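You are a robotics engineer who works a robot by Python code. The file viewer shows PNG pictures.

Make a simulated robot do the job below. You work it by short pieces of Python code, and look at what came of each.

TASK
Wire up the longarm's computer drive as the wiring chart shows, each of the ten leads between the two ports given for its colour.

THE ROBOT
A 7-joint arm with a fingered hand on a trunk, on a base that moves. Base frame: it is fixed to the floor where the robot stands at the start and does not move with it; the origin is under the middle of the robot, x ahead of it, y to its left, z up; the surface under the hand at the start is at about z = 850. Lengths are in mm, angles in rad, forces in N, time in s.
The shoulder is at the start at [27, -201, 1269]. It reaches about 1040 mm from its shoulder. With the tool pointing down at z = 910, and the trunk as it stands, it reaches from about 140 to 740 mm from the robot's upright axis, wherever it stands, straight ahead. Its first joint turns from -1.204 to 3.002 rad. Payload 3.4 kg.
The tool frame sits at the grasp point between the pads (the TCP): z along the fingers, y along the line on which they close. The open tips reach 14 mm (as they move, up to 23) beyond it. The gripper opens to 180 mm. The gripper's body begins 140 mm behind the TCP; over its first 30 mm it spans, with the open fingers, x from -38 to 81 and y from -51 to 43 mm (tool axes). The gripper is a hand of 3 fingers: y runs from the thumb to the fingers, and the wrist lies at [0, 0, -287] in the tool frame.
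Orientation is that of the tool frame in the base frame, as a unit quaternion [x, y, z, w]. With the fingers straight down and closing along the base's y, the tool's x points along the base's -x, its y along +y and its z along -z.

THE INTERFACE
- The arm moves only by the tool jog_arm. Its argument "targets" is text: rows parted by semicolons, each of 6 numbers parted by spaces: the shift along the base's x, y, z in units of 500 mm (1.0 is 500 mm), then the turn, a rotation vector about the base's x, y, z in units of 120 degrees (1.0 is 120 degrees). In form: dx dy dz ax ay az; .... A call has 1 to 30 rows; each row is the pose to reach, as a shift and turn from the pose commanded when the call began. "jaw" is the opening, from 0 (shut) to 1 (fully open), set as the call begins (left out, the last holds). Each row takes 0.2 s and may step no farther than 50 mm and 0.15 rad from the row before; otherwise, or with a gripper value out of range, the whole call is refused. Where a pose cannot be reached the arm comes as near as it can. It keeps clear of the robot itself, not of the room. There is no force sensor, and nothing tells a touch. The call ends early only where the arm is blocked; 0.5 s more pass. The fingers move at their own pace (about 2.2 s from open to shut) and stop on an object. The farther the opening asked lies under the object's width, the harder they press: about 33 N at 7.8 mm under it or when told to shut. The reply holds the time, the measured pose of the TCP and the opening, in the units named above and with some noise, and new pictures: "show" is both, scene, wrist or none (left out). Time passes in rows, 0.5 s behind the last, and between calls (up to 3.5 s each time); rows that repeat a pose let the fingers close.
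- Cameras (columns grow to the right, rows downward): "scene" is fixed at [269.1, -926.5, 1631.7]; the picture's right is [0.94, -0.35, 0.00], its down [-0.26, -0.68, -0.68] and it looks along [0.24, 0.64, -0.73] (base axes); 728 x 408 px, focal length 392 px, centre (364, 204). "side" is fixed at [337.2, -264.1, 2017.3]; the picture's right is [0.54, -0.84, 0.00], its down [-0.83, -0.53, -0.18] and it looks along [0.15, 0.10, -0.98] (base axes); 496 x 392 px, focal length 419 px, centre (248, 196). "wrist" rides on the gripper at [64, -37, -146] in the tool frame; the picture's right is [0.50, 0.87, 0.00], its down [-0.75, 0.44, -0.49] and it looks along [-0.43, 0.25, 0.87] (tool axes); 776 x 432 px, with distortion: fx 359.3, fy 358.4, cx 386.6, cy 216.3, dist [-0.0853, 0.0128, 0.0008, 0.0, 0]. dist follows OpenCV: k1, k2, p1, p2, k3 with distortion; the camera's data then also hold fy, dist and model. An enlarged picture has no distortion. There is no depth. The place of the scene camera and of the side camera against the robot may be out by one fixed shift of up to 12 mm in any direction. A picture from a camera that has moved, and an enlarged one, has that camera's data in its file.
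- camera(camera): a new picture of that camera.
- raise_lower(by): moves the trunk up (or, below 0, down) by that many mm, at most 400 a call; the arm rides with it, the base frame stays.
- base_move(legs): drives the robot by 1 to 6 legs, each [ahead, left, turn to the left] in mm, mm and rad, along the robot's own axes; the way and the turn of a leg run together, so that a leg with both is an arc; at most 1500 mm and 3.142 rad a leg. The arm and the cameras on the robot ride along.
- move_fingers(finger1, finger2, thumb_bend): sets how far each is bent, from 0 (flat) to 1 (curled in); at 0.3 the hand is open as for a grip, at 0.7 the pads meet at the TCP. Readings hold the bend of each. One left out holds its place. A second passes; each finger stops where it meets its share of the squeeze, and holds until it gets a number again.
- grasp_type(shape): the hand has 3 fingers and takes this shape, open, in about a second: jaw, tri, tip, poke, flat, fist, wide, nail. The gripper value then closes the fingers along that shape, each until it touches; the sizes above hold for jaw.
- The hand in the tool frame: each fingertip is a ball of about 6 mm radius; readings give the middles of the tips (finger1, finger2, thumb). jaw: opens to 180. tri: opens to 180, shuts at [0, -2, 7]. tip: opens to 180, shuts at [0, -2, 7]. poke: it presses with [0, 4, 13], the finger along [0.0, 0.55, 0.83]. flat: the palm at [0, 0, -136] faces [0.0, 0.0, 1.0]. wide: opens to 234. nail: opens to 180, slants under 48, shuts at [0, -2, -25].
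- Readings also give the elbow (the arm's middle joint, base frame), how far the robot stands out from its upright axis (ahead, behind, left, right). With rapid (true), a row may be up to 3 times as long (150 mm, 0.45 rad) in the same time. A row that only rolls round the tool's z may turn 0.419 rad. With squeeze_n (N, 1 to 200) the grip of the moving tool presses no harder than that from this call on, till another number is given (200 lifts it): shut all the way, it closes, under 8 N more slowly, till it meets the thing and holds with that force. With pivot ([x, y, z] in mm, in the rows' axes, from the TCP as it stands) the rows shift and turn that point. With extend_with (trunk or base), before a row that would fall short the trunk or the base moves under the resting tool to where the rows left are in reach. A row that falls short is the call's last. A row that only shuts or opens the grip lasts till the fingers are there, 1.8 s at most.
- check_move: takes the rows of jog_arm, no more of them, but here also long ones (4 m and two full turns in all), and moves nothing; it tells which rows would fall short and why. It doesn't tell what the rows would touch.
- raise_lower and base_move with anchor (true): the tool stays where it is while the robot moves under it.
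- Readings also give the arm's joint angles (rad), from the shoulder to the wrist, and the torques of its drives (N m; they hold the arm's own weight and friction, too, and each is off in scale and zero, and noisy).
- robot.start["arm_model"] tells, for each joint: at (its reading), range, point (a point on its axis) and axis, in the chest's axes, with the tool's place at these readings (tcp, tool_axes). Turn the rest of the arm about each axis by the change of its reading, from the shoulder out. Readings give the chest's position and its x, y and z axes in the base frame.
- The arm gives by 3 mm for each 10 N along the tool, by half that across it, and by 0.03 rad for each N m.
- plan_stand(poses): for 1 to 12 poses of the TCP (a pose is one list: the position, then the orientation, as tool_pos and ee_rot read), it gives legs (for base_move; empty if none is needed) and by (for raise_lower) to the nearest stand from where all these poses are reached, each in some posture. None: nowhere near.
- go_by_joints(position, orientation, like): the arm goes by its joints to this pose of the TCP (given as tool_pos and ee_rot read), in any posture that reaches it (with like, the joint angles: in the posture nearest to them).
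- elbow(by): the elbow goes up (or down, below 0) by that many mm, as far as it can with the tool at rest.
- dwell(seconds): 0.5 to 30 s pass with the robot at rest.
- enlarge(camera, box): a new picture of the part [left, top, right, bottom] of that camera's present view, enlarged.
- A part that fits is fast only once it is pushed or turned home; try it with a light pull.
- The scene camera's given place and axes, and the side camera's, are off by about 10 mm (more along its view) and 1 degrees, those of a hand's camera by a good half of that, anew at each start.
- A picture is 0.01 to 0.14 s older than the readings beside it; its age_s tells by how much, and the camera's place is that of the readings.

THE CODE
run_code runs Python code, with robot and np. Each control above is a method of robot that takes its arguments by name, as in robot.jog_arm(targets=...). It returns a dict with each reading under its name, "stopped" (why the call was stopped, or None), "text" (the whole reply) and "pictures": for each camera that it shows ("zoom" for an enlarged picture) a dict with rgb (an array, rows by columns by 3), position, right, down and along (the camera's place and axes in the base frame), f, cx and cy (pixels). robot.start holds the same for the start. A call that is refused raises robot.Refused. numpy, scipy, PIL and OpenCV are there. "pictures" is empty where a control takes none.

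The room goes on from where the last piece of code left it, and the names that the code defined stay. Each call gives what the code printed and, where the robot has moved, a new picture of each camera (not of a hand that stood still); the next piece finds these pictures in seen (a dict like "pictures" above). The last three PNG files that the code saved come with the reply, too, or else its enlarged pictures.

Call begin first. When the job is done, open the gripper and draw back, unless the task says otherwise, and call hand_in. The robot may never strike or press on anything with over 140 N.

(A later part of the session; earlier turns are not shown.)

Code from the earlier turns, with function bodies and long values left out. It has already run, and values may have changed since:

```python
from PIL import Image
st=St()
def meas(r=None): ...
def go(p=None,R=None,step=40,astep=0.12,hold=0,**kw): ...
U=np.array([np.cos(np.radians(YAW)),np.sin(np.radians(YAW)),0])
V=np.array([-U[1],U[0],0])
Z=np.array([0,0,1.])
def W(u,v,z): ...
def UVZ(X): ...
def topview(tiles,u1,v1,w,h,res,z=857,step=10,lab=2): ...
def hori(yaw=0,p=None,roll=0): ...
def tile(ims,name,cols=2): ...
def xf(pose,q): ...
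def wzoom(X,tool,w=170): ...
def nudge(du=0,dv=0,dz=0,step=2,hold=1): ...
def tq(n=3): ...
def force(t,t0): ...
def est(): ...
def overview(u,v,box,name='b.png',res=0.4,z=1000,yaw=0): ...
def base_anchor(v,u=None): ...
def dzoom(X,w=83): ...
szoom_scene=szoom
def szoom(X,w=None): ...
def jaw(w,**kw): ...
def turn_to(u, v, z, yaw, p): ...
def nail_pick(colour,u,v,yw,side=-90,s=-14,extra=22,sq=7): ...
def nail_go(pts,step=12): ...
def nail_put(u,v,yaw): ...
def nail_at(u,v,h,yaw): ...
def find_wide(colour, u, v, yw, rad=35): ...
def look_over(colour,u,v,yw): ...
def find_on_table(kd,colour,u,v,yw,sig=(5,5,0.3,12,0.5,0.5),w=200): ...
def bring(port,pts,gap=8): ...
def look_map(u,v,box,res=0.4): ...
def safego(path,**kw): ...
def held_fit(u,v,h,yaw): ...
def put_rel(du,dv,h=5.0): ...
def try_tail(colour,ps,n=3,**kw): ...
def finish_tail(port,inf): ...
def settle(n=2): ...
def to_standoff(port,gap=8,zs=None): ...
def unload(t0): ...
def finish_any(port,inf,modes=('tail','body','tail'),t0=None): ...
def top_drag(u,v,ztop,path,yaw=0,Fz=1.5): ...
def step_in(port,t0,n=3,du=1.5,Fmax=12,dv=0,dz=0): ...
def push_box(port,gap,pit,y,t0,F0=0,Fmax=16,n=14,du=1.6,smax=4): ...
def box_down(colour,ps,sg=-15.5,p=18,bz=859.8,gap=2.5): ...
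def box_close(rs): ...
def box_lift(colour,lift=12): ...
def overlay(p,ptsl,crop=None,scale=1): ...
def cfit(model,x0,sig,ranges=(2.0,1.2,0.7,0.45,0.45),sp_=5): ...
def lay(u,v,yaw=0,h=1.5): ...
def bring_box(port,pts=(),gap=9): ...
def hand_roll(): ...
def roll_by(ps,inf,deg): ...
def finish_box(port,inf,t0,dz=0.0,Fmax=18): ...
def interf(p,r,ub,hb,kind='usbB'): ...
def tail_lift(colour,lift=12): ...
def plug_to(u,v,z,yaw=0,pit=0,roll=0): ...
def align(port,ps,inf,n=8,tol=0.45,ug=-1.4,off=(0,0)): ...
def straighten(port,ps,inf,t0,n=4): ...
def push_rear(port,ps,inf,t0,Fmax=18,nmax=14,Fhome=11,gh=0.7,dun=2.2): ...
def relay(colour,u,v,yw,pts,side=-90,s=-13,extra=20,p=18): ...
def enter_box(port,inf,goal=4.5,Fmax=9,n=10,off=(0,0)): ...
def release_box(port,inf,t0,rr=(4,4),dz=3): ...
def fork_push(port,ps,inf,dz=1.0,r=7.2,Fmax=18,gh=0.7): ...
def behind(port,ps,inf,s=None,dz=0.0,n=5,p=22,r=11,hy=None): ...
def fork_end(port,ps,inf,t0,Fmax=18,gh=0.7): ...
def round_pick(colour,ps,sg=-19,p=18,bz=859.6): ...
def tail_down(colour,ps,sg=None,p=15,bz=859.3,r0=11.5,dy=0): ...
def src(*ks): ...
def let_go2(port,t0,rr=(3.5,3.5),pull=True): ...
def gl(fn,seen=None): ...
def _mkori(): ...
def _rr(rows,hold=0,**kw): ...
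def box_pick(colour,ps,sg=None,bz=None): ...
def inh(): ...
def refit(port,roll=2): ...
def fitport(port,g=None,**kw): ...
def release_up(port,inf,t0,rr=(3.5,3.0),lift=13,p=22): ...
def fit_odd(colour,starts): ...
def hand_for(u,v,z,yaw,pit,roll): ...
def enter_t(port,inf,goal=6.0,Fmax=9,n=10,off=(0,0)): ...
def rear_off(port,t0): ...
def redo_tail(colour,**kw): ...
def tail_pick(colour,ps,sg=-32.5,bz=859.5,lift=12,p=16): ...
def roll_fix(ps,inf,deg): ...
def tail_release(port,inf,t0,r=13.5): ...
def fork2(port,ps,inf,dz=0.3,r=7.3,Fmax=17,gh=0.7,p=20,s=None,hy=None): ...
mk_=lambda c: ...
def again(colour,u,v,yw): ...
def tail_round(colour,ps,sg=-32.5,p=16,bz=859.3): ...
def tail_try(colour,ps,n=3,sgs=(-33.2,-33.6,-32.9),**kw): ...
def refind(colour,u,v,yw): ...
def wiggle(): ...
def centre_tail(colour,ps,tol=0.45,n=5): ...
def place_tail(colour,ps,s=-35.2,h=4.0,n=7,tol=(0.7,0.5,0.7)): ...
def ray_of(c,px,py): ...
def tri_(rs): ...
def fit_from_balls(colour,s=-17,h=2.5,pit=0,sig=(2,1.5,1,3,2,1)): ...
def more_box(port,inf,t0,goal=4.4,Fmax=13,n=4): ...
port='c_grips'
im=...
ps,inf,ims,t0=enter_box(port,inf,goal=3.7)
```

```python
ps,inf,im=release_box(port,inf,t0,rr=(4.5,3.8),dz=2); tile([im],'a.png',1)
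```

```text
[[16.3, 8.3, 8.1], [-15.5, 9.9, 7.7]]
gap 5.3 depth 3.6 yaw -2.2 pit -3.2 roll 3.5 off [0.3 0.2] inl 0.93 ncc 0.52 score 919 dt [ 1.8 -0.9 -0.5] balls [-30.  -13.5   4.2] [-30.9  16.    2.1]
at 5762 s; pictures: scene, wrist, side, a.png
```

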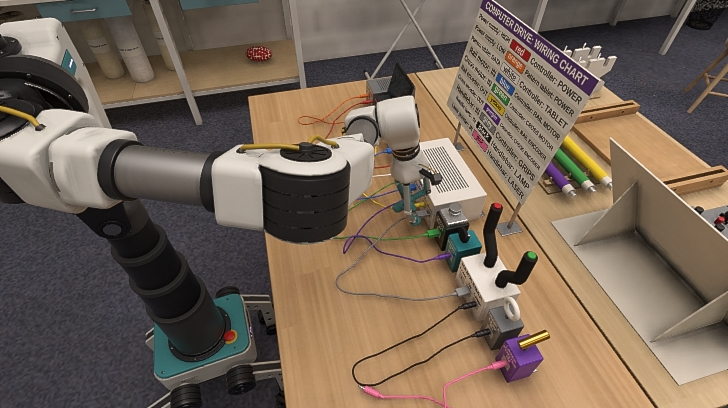

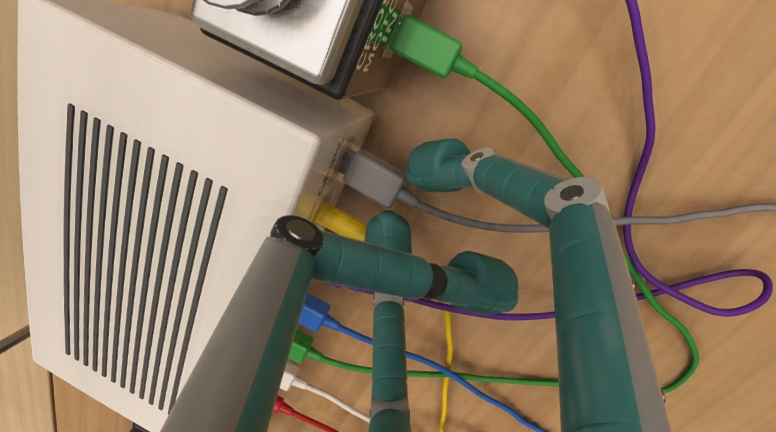

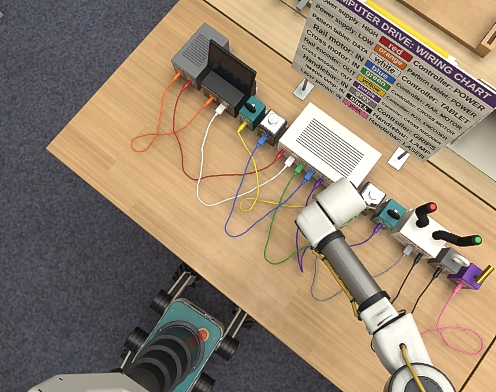

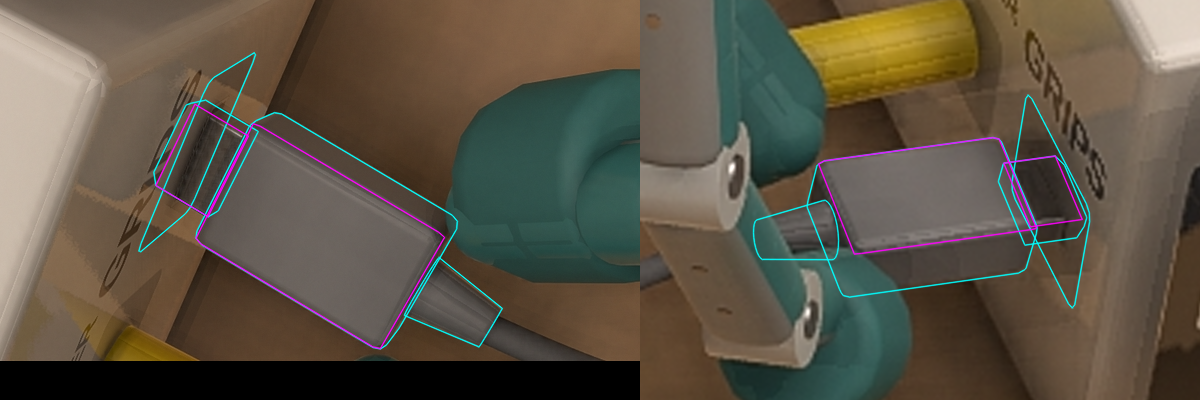

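```python
ps,inf=fork2(port,ps,inf,r=8.0,p=21,dz=1.5)
```

```text
gap 5.3 depth 3.6 yaw -1.3 pit -3.6 roll 3.1 off [0.2 0.1] inl 0.89 ncc 0.80 score 944 dt [ 0.7 -0.3  0.4] balls [-40.6 -11.9   1.4] [-38.6  11.9  -0.7]
gap 5.3 depth 3.6 yaw -1.2 pit -3.6 roll 3.2 off [0.2 0.1] inl 0.88 ncc 0.81 score 926 dt [ 0.7 -0.5  0.5] balls [-40.4 -12.5   1.3] [-38.3  11.3  -0.8]
  closed [[8.1, 4.5, 6.8], [-7.3, 4.8, 7.5]] [-0.2  0.   1.5]
gap 5.3 depth 3.6 yaw -0.7 pit -4.3 roll 3.2 off [0.2 0.1] inl 0.92 ncc 0.75 score 939 dt [ 1.7 -0.4  1. ] balls [-37.4  -8.3   2.3] [-37.1   8.    0.3]
gap 5.3 depth 3.6 yaw 0.3 pit -2.7 roll 3.1 off [ 0.2 -0. ] inl 0.91 ncc 0.75 score 942 dt [ 1.8 -0.7  0.6] balls [-37.6  -8.3   0.9] [-36.9   6.7   0.2]
     F [1.2 0.4 0.2] [[9.4, 5.4, 7.3], [-5.6, 5.3, 7.2]]
gap 5.4 depth 3.5 yaw 0.4 pit -0.6 roll 3.3 off [ 0.1 -0. ] inl 0.92 ncc 0.74 score 950 dt [ 2.2 -1.2  0.2] balls [-37.1  -8.5   1. ] [-36.3   7.5  -0. ]
     F [ 3.6  0.7 -0.7] [[9.8, 6.1, 7.6], [-6.3, 6.1, 7.7]]
gap 5.3 depth 3.6 yaw 0.4 pit 0.7 roll 3.4 off [ 0.1 -0.1] inl 0.91 ncc 0.79 score 942 dt [ 0.6 -0.9 -0.1] balls [-36.   -8.3   0.9] [-35.3   7.7  -0.1]
     F [ 4.5  0.3 -0.3] [[9.8, 6.1, 7.6], [-6.3, 6.1, 7.7]]
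gap 5.3 depth 3.6 yaw -0.7 pit 0.2 roll 3.4 off [ 0.2 -0. ] inl 0.91 ncc 0.73 score 926 dt [ 0.8 -0.7  0.5] balls [-35.7  -7.1   1.7] [-35.1   7.8   1.3]
     F [4.1 0.3 1.2] [[8.7, 7.5, 6.8], [-6.2, 7.0, 6.4]]
gap 5.4 depth 3.5 yaw 0.8 pit 0.8 roll 3.9 off [ 0. -0.] inl 0.98 ncc 0.72 score 921 dt [ 1.  -0.7  0.2] balls [-34.5  -6.8   1.2] [-33.4   8.1   0.8]
     F [4.4 0.2 0.3] [[8.7, 7.5, 6.8], [-6.2, 7.0, 6.4]]
gap 4.6 depth 4.3 yaw -6.9 pit 0.2 roll 2.5 off [ 0.1 -0. ] inl 0.92 ncc 0.73 score 901 dt [ 1.4 -0.3  0.2] balls [-31.3  -9.3   1.6] [-31.1   8.3   1.3]
     F [11.2 -0.2  1.1] [[6.3, 2.9, 7.5], [-11.2, 1.1, 7.6]]
gap 4.2 depth 4.7 yaw -6.1 pit 0.2 roll 2.5 off [0.1 0. ] inl 0.90 ncc 0.72 score 900 dt [ 1.5 -0.3 -0. ] balls [-31.4  -9.3   1.6] [-31.2   7.7   1.3]
     F [12.2 -1.2  1.2] [[6.3, 2.9, 7.5], [-10.6, 1.4, 7.6]]
gap 0.5 depth 8.4 yaw -2.1 pit -0.3 roll 1.4 off [0.1 0.1] inl 0.91 ncc 0.64 score 936 dt [1.1 0.3 0.5] balls [-31.5  -8.8   1.1] [-32.3   9.2   0.5]
     F [10.8 -0.5  1. ] [[6.6, 1.0, 7.9], [-11.4, 1.8, 7.8]]
gap 0.3 depth 8.6 yaw -0.9 pit 0.4 roll 1.7 off [0.1 0. ] inl 0.90 ncc 0.70 score 941 dt [ 2.3 -0.8 -0.1] balls [-30.9  -7.8   0.9] [-30.7   8.8   1.6]
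     F [13.7  0.8 -0.2] [[6.4, 1.0, 8.1], [-10.1, 0.7, 7.0]]
[-0.5 -1.1 -0.4] [[7.8, 4.7, 7.0], [-8.7, 1.4, 7.4]]
gap 0.3 depth 8.6 yaw 1.0 pit 1.8 roll 4.0 off [ 0.1 -0.1] inl 0.87 ncc 0.79 score 974 dt [ 0.1 -0.9  0.3] balls [-56.4 -17.   26.8] [-54.3  20.5  22.4]
at 5790 s; pictures: scene, wrist, side, a.png
```

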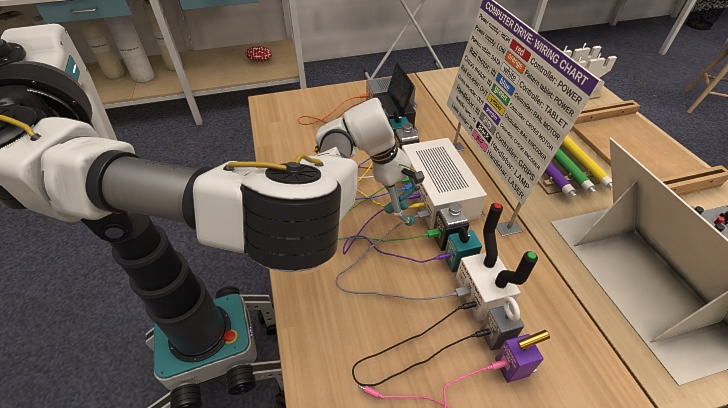

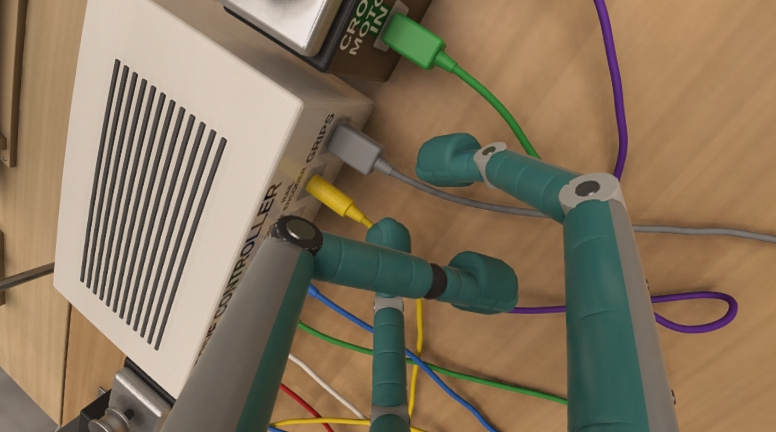

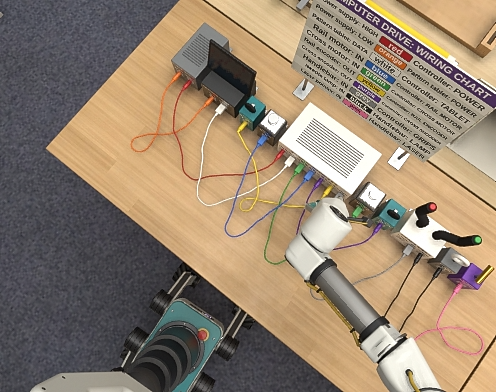

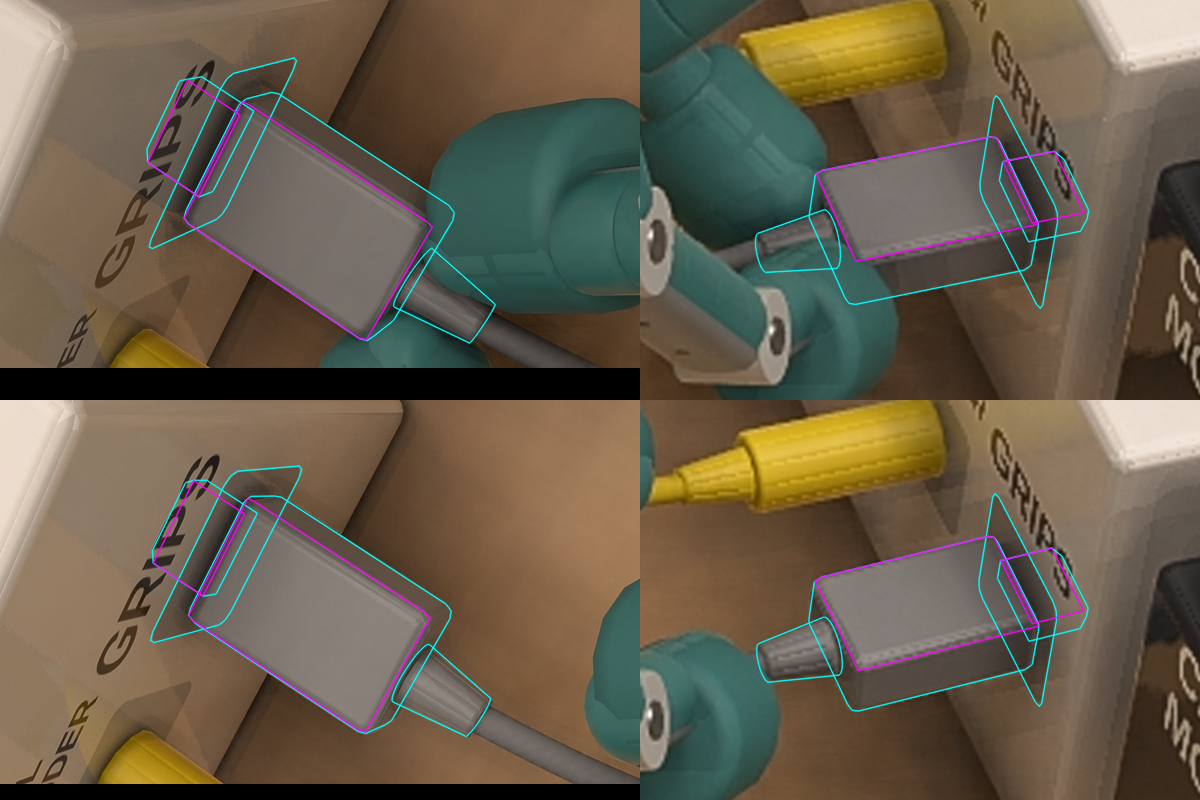

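```python
go(st.p+Z*60-U*50,step=15); go(W(-150,-480,1000),hori(0,15),step=30); base_anchor(-500,-745)
overview(-230,-720,(-20,-400,-520,-920),z=1040,res=0.5)
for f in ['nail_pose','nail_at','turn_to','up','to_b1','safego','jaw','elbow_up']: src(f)
```

```text
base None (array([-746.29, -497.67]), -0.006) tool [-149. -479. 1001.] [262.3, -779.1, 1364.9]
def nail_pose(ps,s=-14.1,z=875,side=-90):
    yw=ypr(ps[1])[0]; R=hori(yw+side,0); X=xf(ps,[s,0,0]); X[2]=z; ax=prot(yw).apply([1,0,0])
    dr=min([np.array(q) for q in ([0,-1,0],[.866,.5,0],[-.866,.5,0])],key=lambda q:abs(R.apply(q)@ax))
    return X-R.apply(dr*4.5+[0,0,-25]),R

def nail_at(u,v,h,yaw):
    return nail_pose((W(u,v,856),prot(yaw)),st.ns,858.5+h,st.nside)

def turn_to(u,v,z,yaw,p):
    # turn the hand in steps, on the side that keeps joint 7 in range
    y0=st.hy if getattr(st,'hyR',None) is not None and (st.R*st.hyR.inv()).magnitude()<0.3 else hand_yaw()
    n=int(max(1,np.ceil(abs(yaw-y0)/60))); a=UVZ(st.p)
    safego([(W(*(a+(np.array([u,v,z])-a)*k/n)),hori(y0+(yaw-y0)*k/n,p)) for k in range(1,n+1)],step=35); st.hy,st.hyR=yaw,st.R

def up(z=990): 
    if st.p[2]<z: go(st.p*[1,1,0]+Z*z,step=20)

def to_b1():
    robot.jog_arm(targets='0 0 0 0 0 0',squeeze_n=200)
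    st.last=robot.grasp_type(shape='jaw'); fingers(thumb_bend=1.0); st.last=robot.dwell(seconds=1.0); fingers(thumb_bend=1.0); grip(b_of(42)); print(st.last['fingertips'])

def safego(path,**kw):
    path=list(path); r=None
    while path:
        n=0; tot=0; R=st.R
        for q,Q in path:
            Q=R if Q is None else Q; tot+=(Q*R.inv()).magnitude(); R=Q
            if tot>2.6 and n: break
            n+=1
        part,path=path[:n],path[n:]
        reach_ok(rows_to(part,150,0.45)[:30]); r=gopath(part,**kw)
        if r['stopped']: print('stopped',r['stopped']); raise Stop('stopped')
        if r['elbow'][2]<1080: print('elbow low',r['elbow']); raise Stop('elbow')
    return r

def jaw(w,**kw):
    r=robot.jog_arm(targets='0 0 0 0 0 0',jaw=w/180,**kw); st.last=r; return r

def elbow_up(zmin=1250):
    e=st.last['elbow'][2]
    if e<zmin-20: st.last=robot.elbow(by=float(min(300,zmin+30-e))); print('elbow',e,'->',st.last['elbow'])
at 5804 s; pictures: scene, wrist, side, b.png
```

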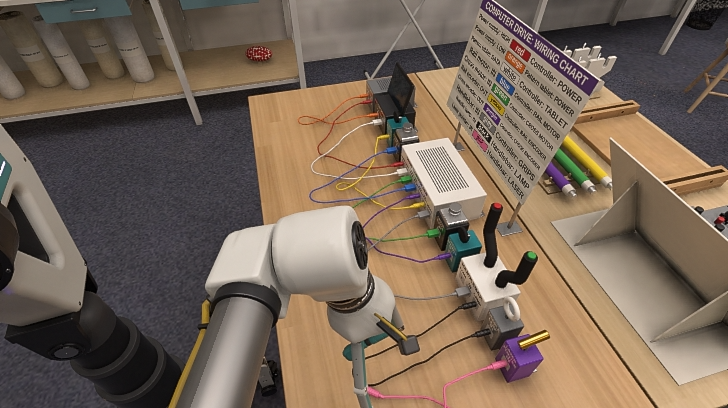

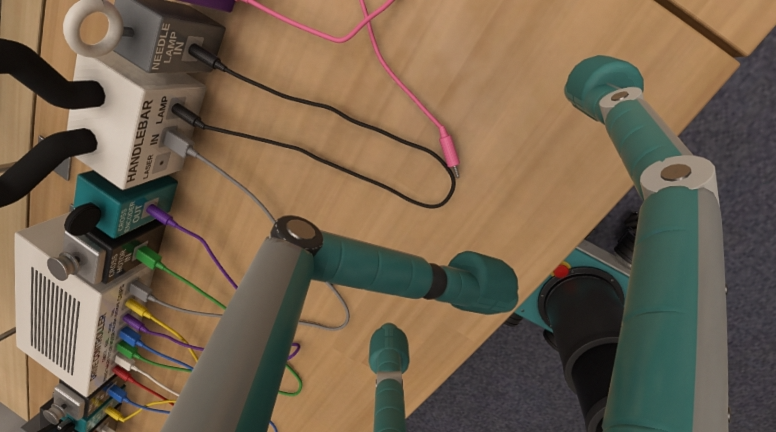

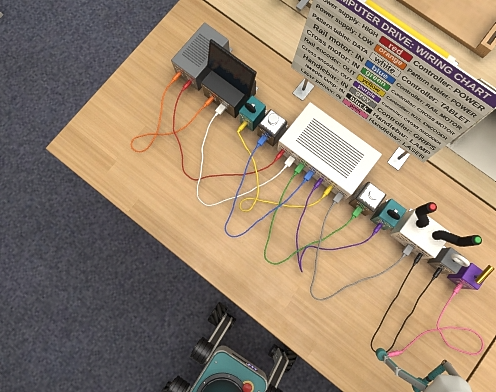

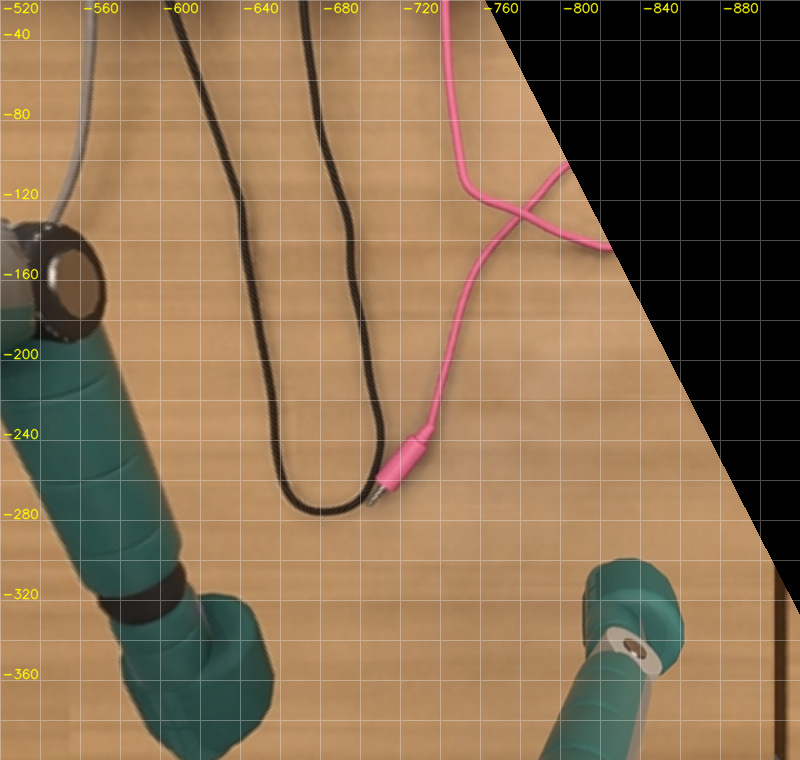

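```python
turn_to(-222,-724,1000,30,0); st.last=robot.grasp_type(shape='nail'); jaw(0,squeeze_n=7); jaw(0); st.last=robot.dwell(seconds=1.5); print(st.last['fingertips'])
R=hori(30,0); npt=np.mean(st.last['fingertips'],0); print(npt)
safego([(W(-212,-723,885)-R.apply(npt),R)],step=20,hold=1)
X=W(-230,-720,855); tool=meas(); t=wzoom(X,tool,420)
print(UVZ(tool[0]+tool[1].apply(npt)).round(1))
tile([t,dzoom(X,60)],'a.png',2)
```

```text
[[3.9, 3.9, -24.3], [-4.5, 2.6, -25.1], [0.2, -3.3, -24.5]]
[ -0.13   1.07 -24.63]
[-211.  -724.8  883.2]
at 5817 s; pictures: scene, wrist, side, a.png
```

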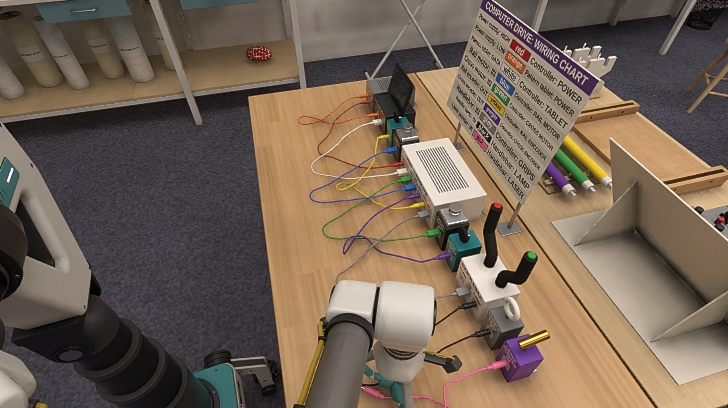

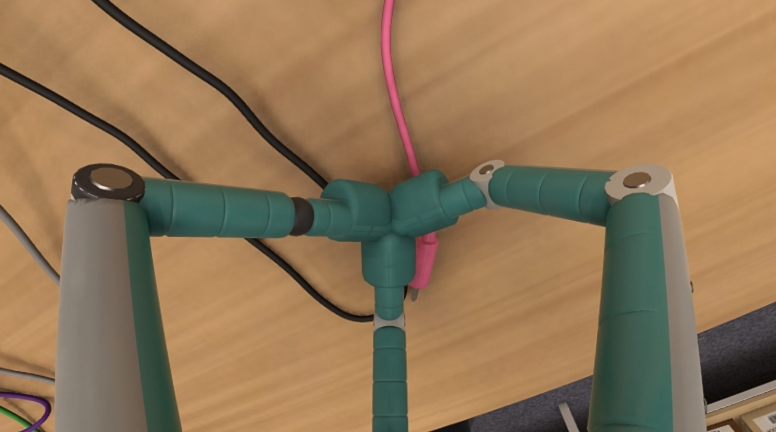

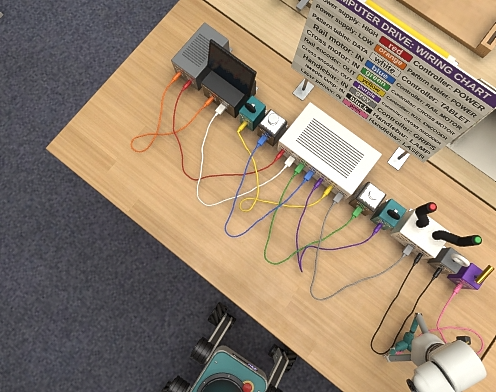

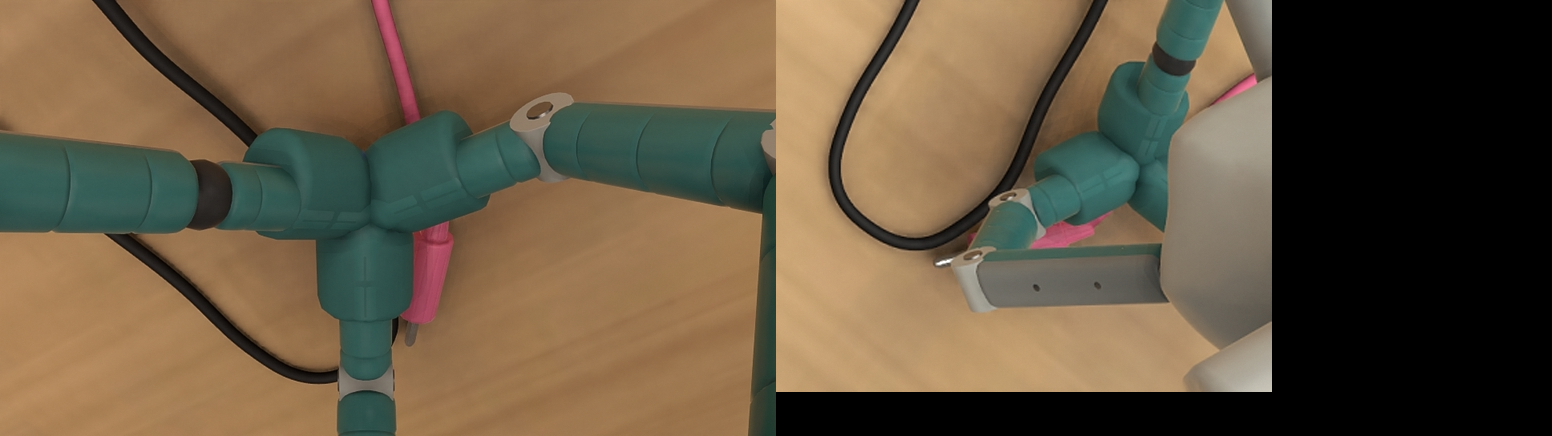

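```python
tip=lambda: UVZ(est()+st.R.apply(npt))
for z in (872,866,862):
    go(st.p+W(-215,-722,z)-(est()+st.R.apply(npt)),step=4)
t0=tq(3)
for k in range(10):
    go(st.p-Z*0.8,step=2); F=force(tq(2),t0)
    if F[2]<-1.3: break
print(tip().round(1),F.round(1)); go(st.p+Z*1.2,step=2,hold=1)
for k in range(4):
    go(st.p-V*10-U*3,step=4); F=force(tq(2),t0); print(tip().round(1),F.round(1))
    if F[2]<-5: go(st.p+Z*1.0,step=2)
go(st.p+V*6+Z*3,step=4); go(st.p+Z*60,step=12); jaw(46); jaw(46)
X=W(-245,-730,855); tool=meas(); t=wzoom(X,tool,500)
Image.fromarray(topview([t],-180,-660,130,130,0.25,855,step=10,lab=2)).save('a.png')
```

```text
[-214.8 -724.1  859.2] [ 0.6  0.4 -2.6]
[-216.8 -733.9  860.7] [ 0.  -0.1 -0. ]
[-220.2 -744.   859.8] [ 0.   0.1 -1.5]
[-224.2 -753.9  859.2] [ 0.2  0.1 -2.3]
[-226.9 -762.9  859.7] [-0.1  0.4 -1.4]
at 5841 s; pictures: scene, wrist, side, a.png
```

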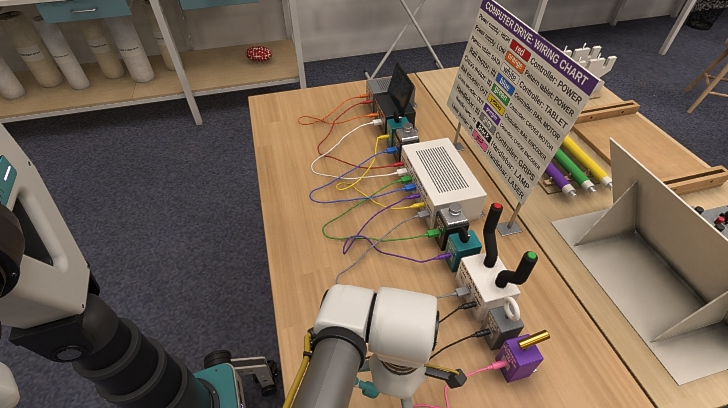

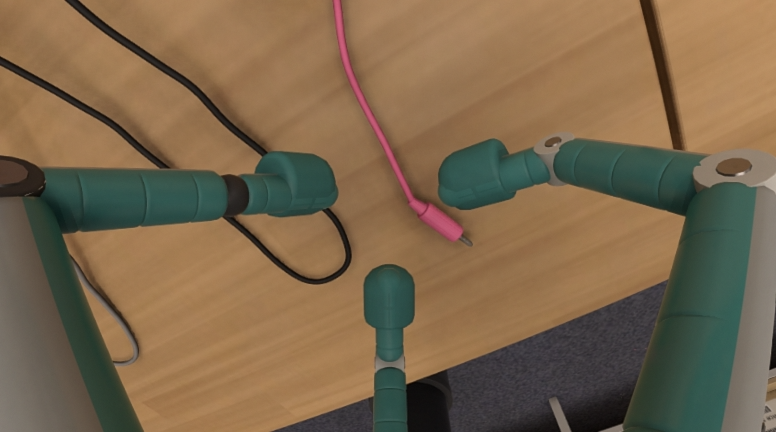

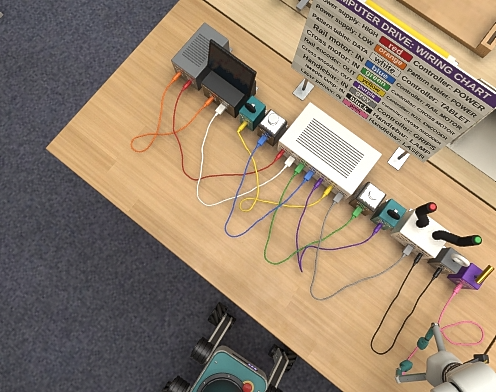

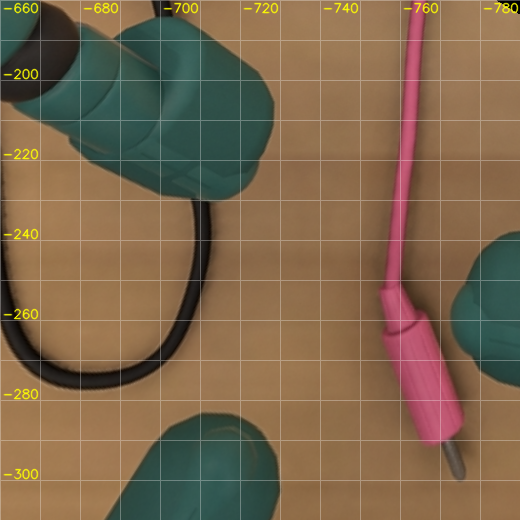

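```python
ok=nail_pick('pink',-288,-771,200,side=-150,s=-13.5,extra=18); tile(st.dbg,'a.png',2); print(ok,np.round(st.last['joint angles'],2))
```

```text
pink at [-286.1 -770.2  856.6] yaw -159.7 inl 0.62 score 340
nail down 859.2 [ 0.7  0.3 -2. ] shut [[14.5, 7.5, -25.2], [-5.4, 0.4, -25.4], [0.6, -5.3, -26.1]] lifted [[14.5, 7.5, -25.2], [-5.4, 0.4, -25.4], [0.6, -5.3, -26.1]] 6.8
True [ 1.66  1.17 -2.1   2.21  1.3  -1.18 -2.84]
at 5862 s; pictures: scene, wrist, side, a.png
```

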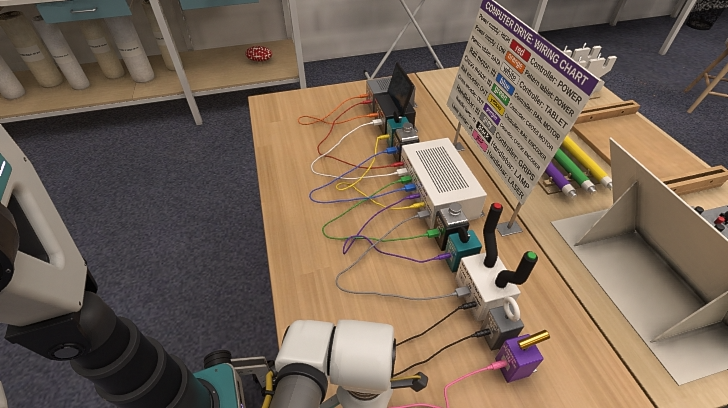

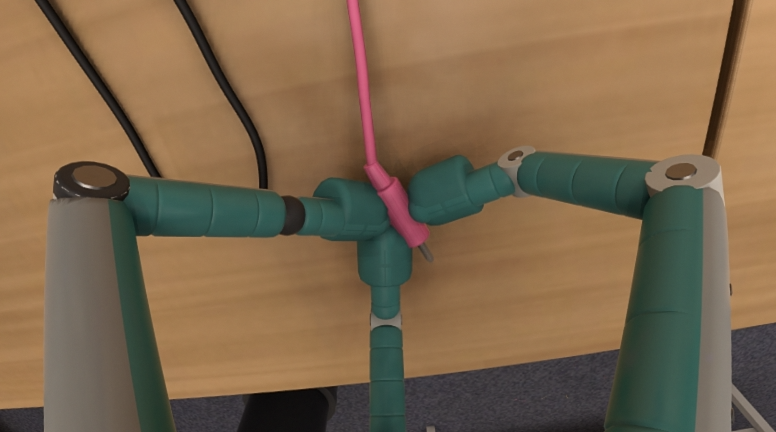

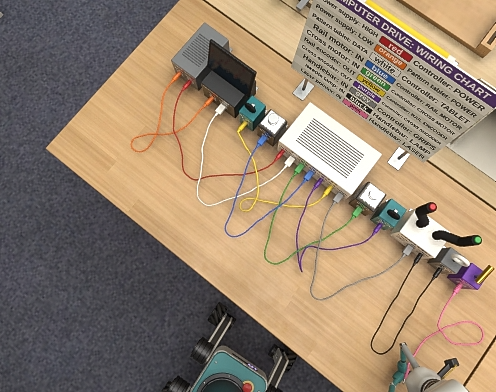

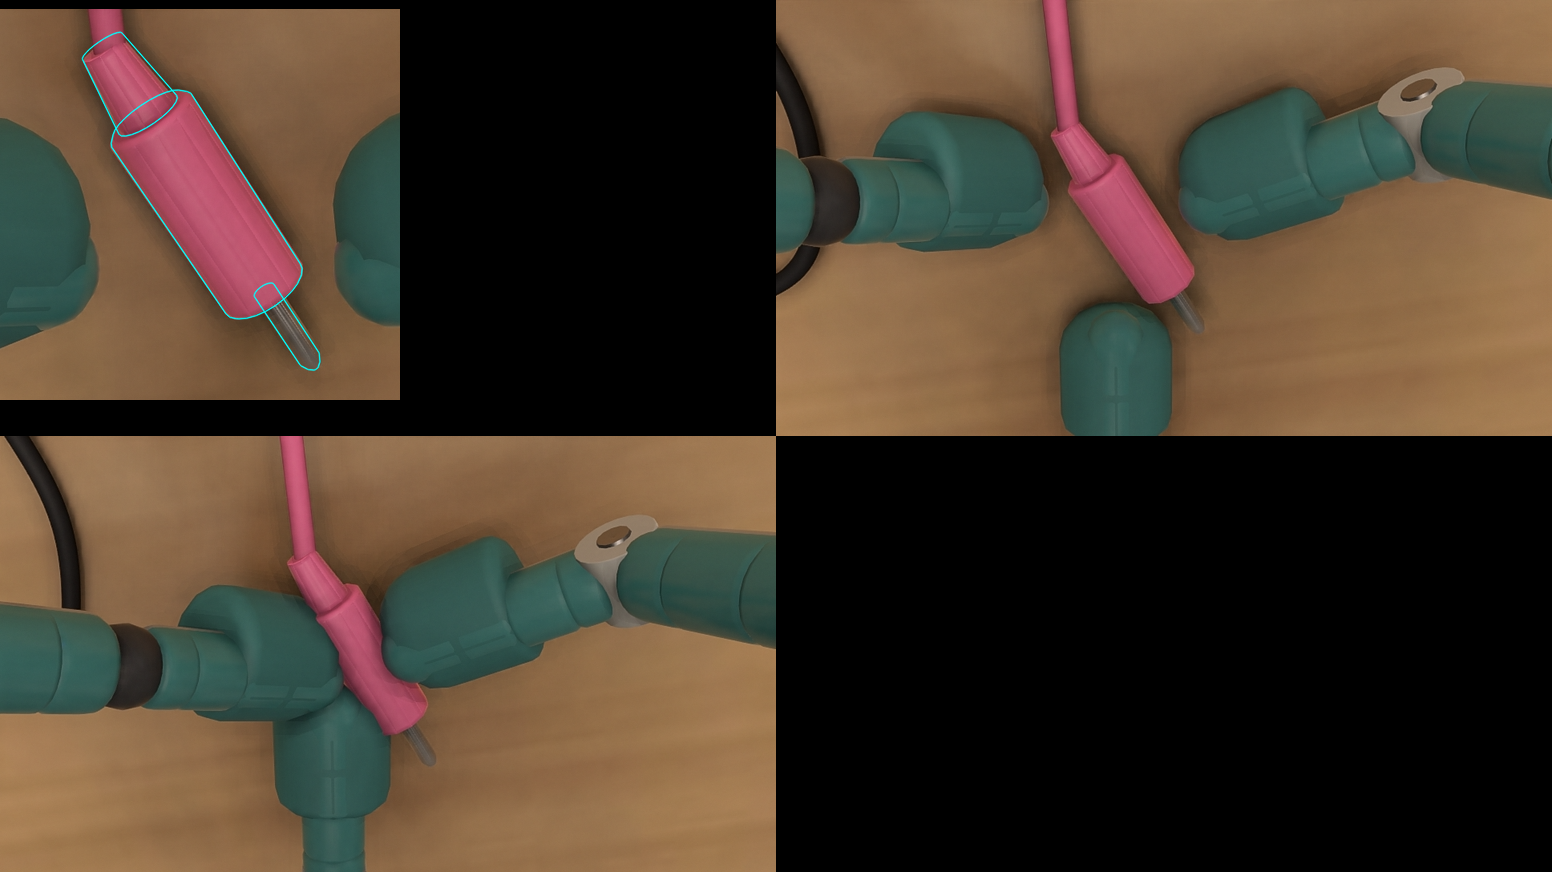

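```python
nail_go([(-300,-740,45,180),(-305,-670,50,150),(-295,-590,50,125),(-275,-530,50,105)])
tile([dzoom(W(-170,-700,860),190),szoom_scene(W(-170,-700,860),240)],'a.png',2)
```

```text
[-266. -543.  884.] 6.8 [ 1.56  0.68 -1.89  2.14  1.36 -1.31 -0.76]
at 5867 s; pictures: scene, wrist, side, a.png
```

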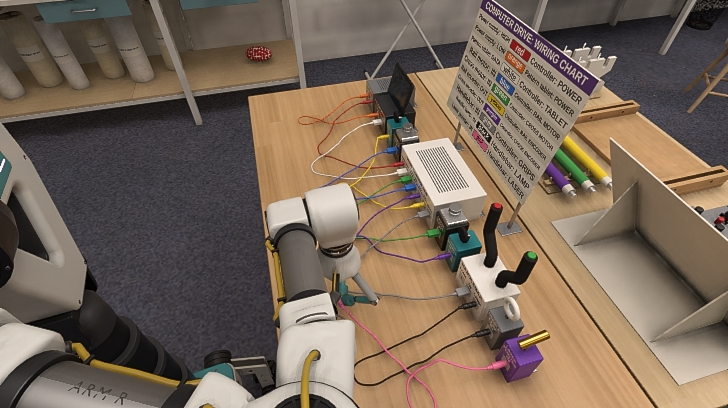

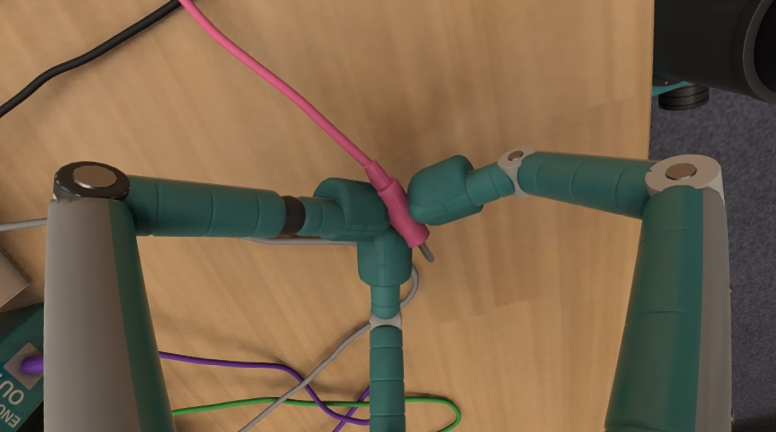

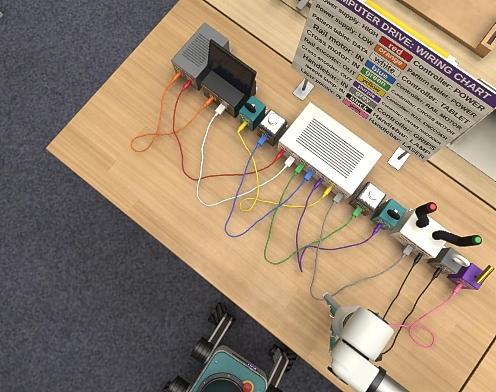

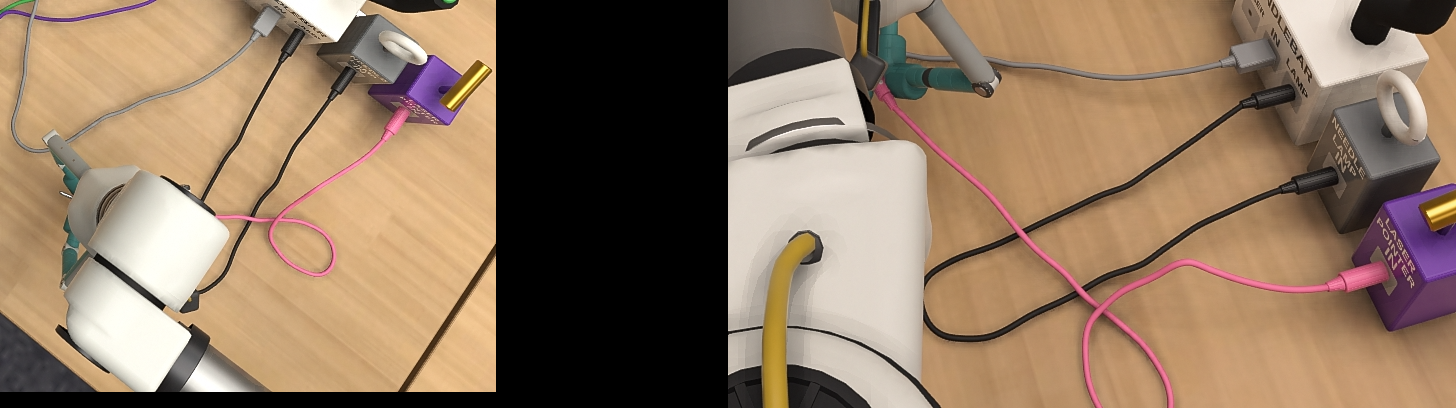

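```python
nail_go([(-275,-530,110,110),(-275,-510,150,115)]); a=[dzoom(W(-170,-680,880),190),szoom_scene(W(-170,-680,890),240)]
tile(a,'a.png',2)
```

```text
[-265. -523.  985.] 6.7 [ 1.74  0.65 -1.78  2.17  1.61 -1.41 -0.93]
at 5870 s; pictures: scene, wrist, side, a.png
```

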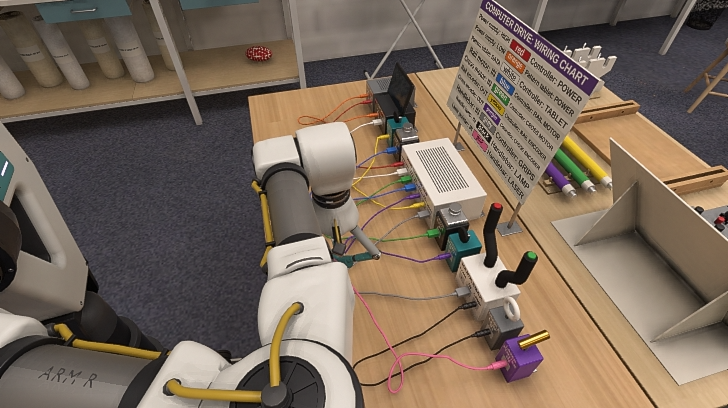

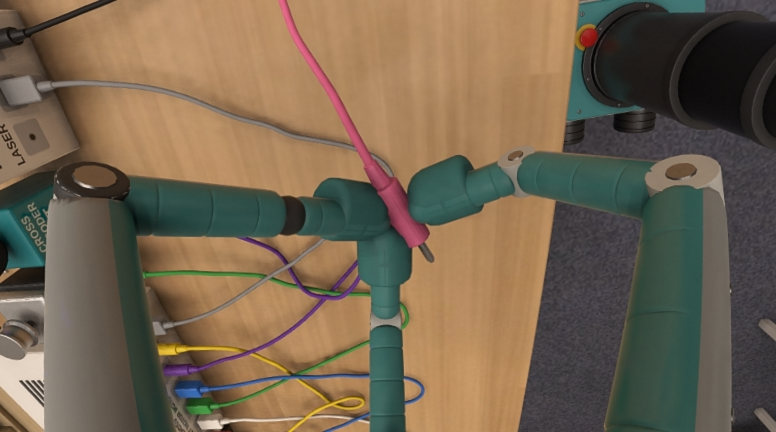

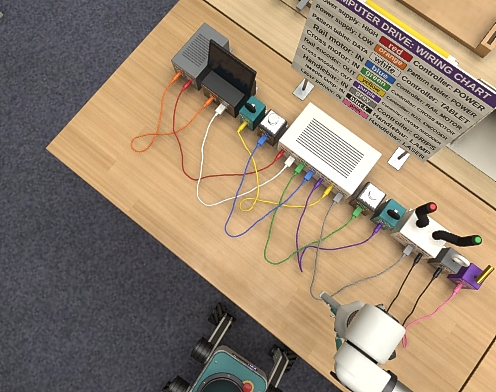

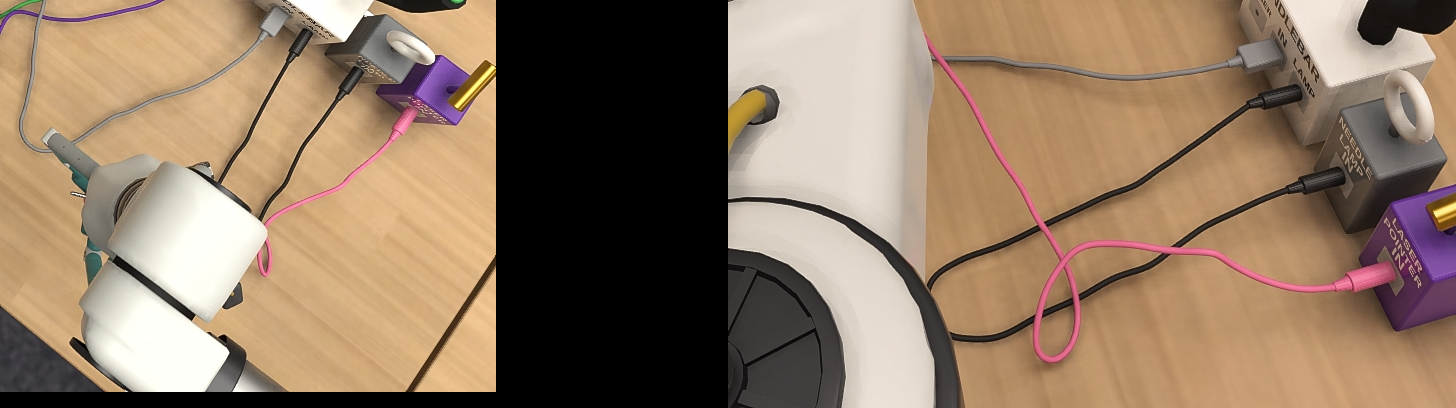

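```python
t0=tq(3); nail_go([(-295,-470,160,120)],step=8); print(force(tq(3),t0).round(1)); a=[dzoom(W(-170,-680,880),190),szoom_scene(W(-170,-680,890),240)]
tile(a,'a.png',2)
```

```text
[-283. -482.  993.] 6.7 [ 1.74  0.56 -1.75  2.17  1.63 -1.42 -0.93]
[-0.2 -0.4  1. ]
at 5874 s; pictures: scene, wrist, side, a.png
```

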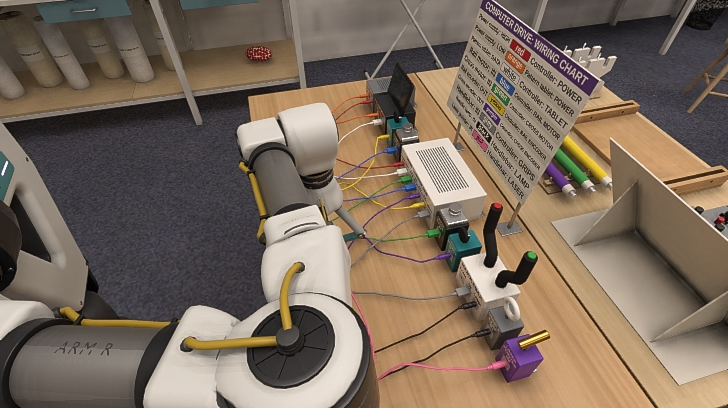

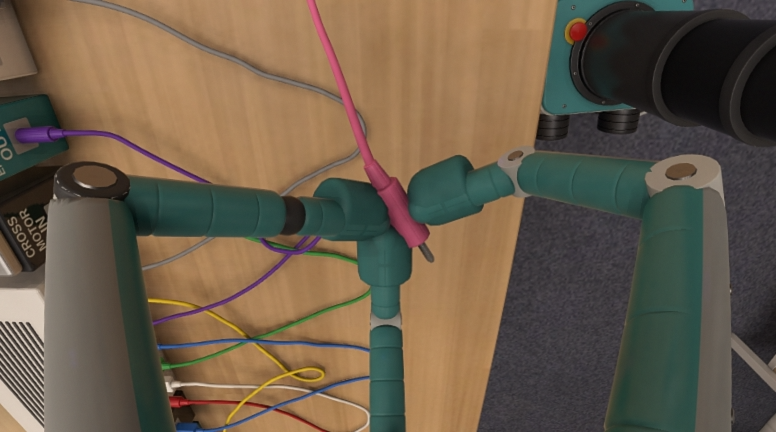

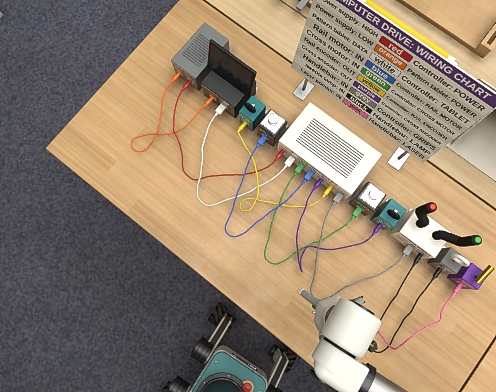

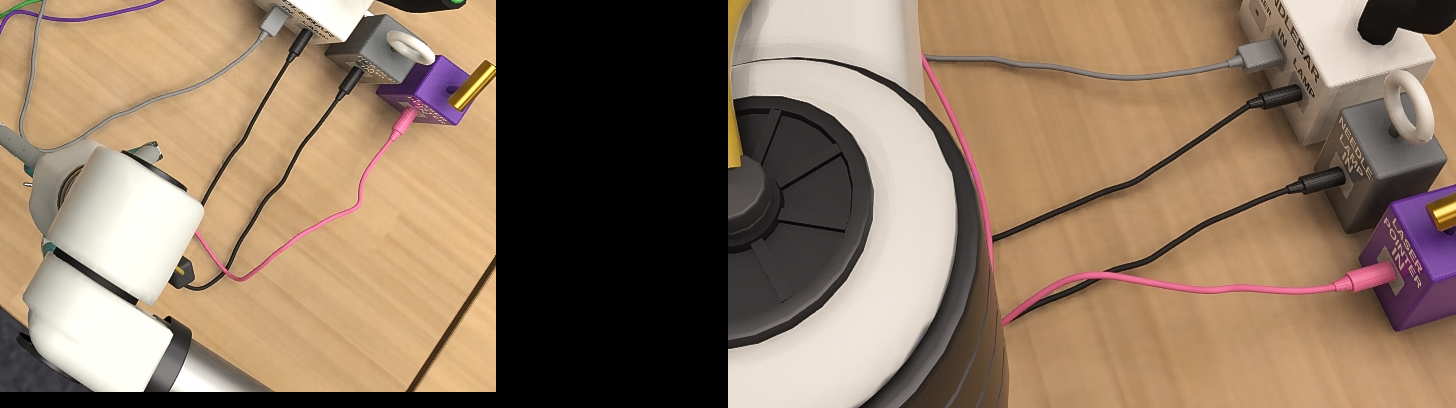

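```python
nail_go([(-305,-465,90,118),(-305,-462,30,115)],step=10); nail_put(-305,-462,115); jaw(46); jaw(46)
tool=meas(); t=wzoom(W(-290,-480,855),tool,600)
Image.fromarray(topview([t],-210,-400,180,180,0.3,855,step=10,lab=2)).save('a.png')
tile([dzoom(W(-170,-680,880),190),szoom_scene(W(-170,-680,890),240)],'b.png',2)
```

```text
[-297. -475.  864.] 6.1 [ 1.55  0.51 -1.92  2.13  1.34 -1.28 -0.78]
at 5884 s; pictures: scene, wrist, side, a.png, b.png
```

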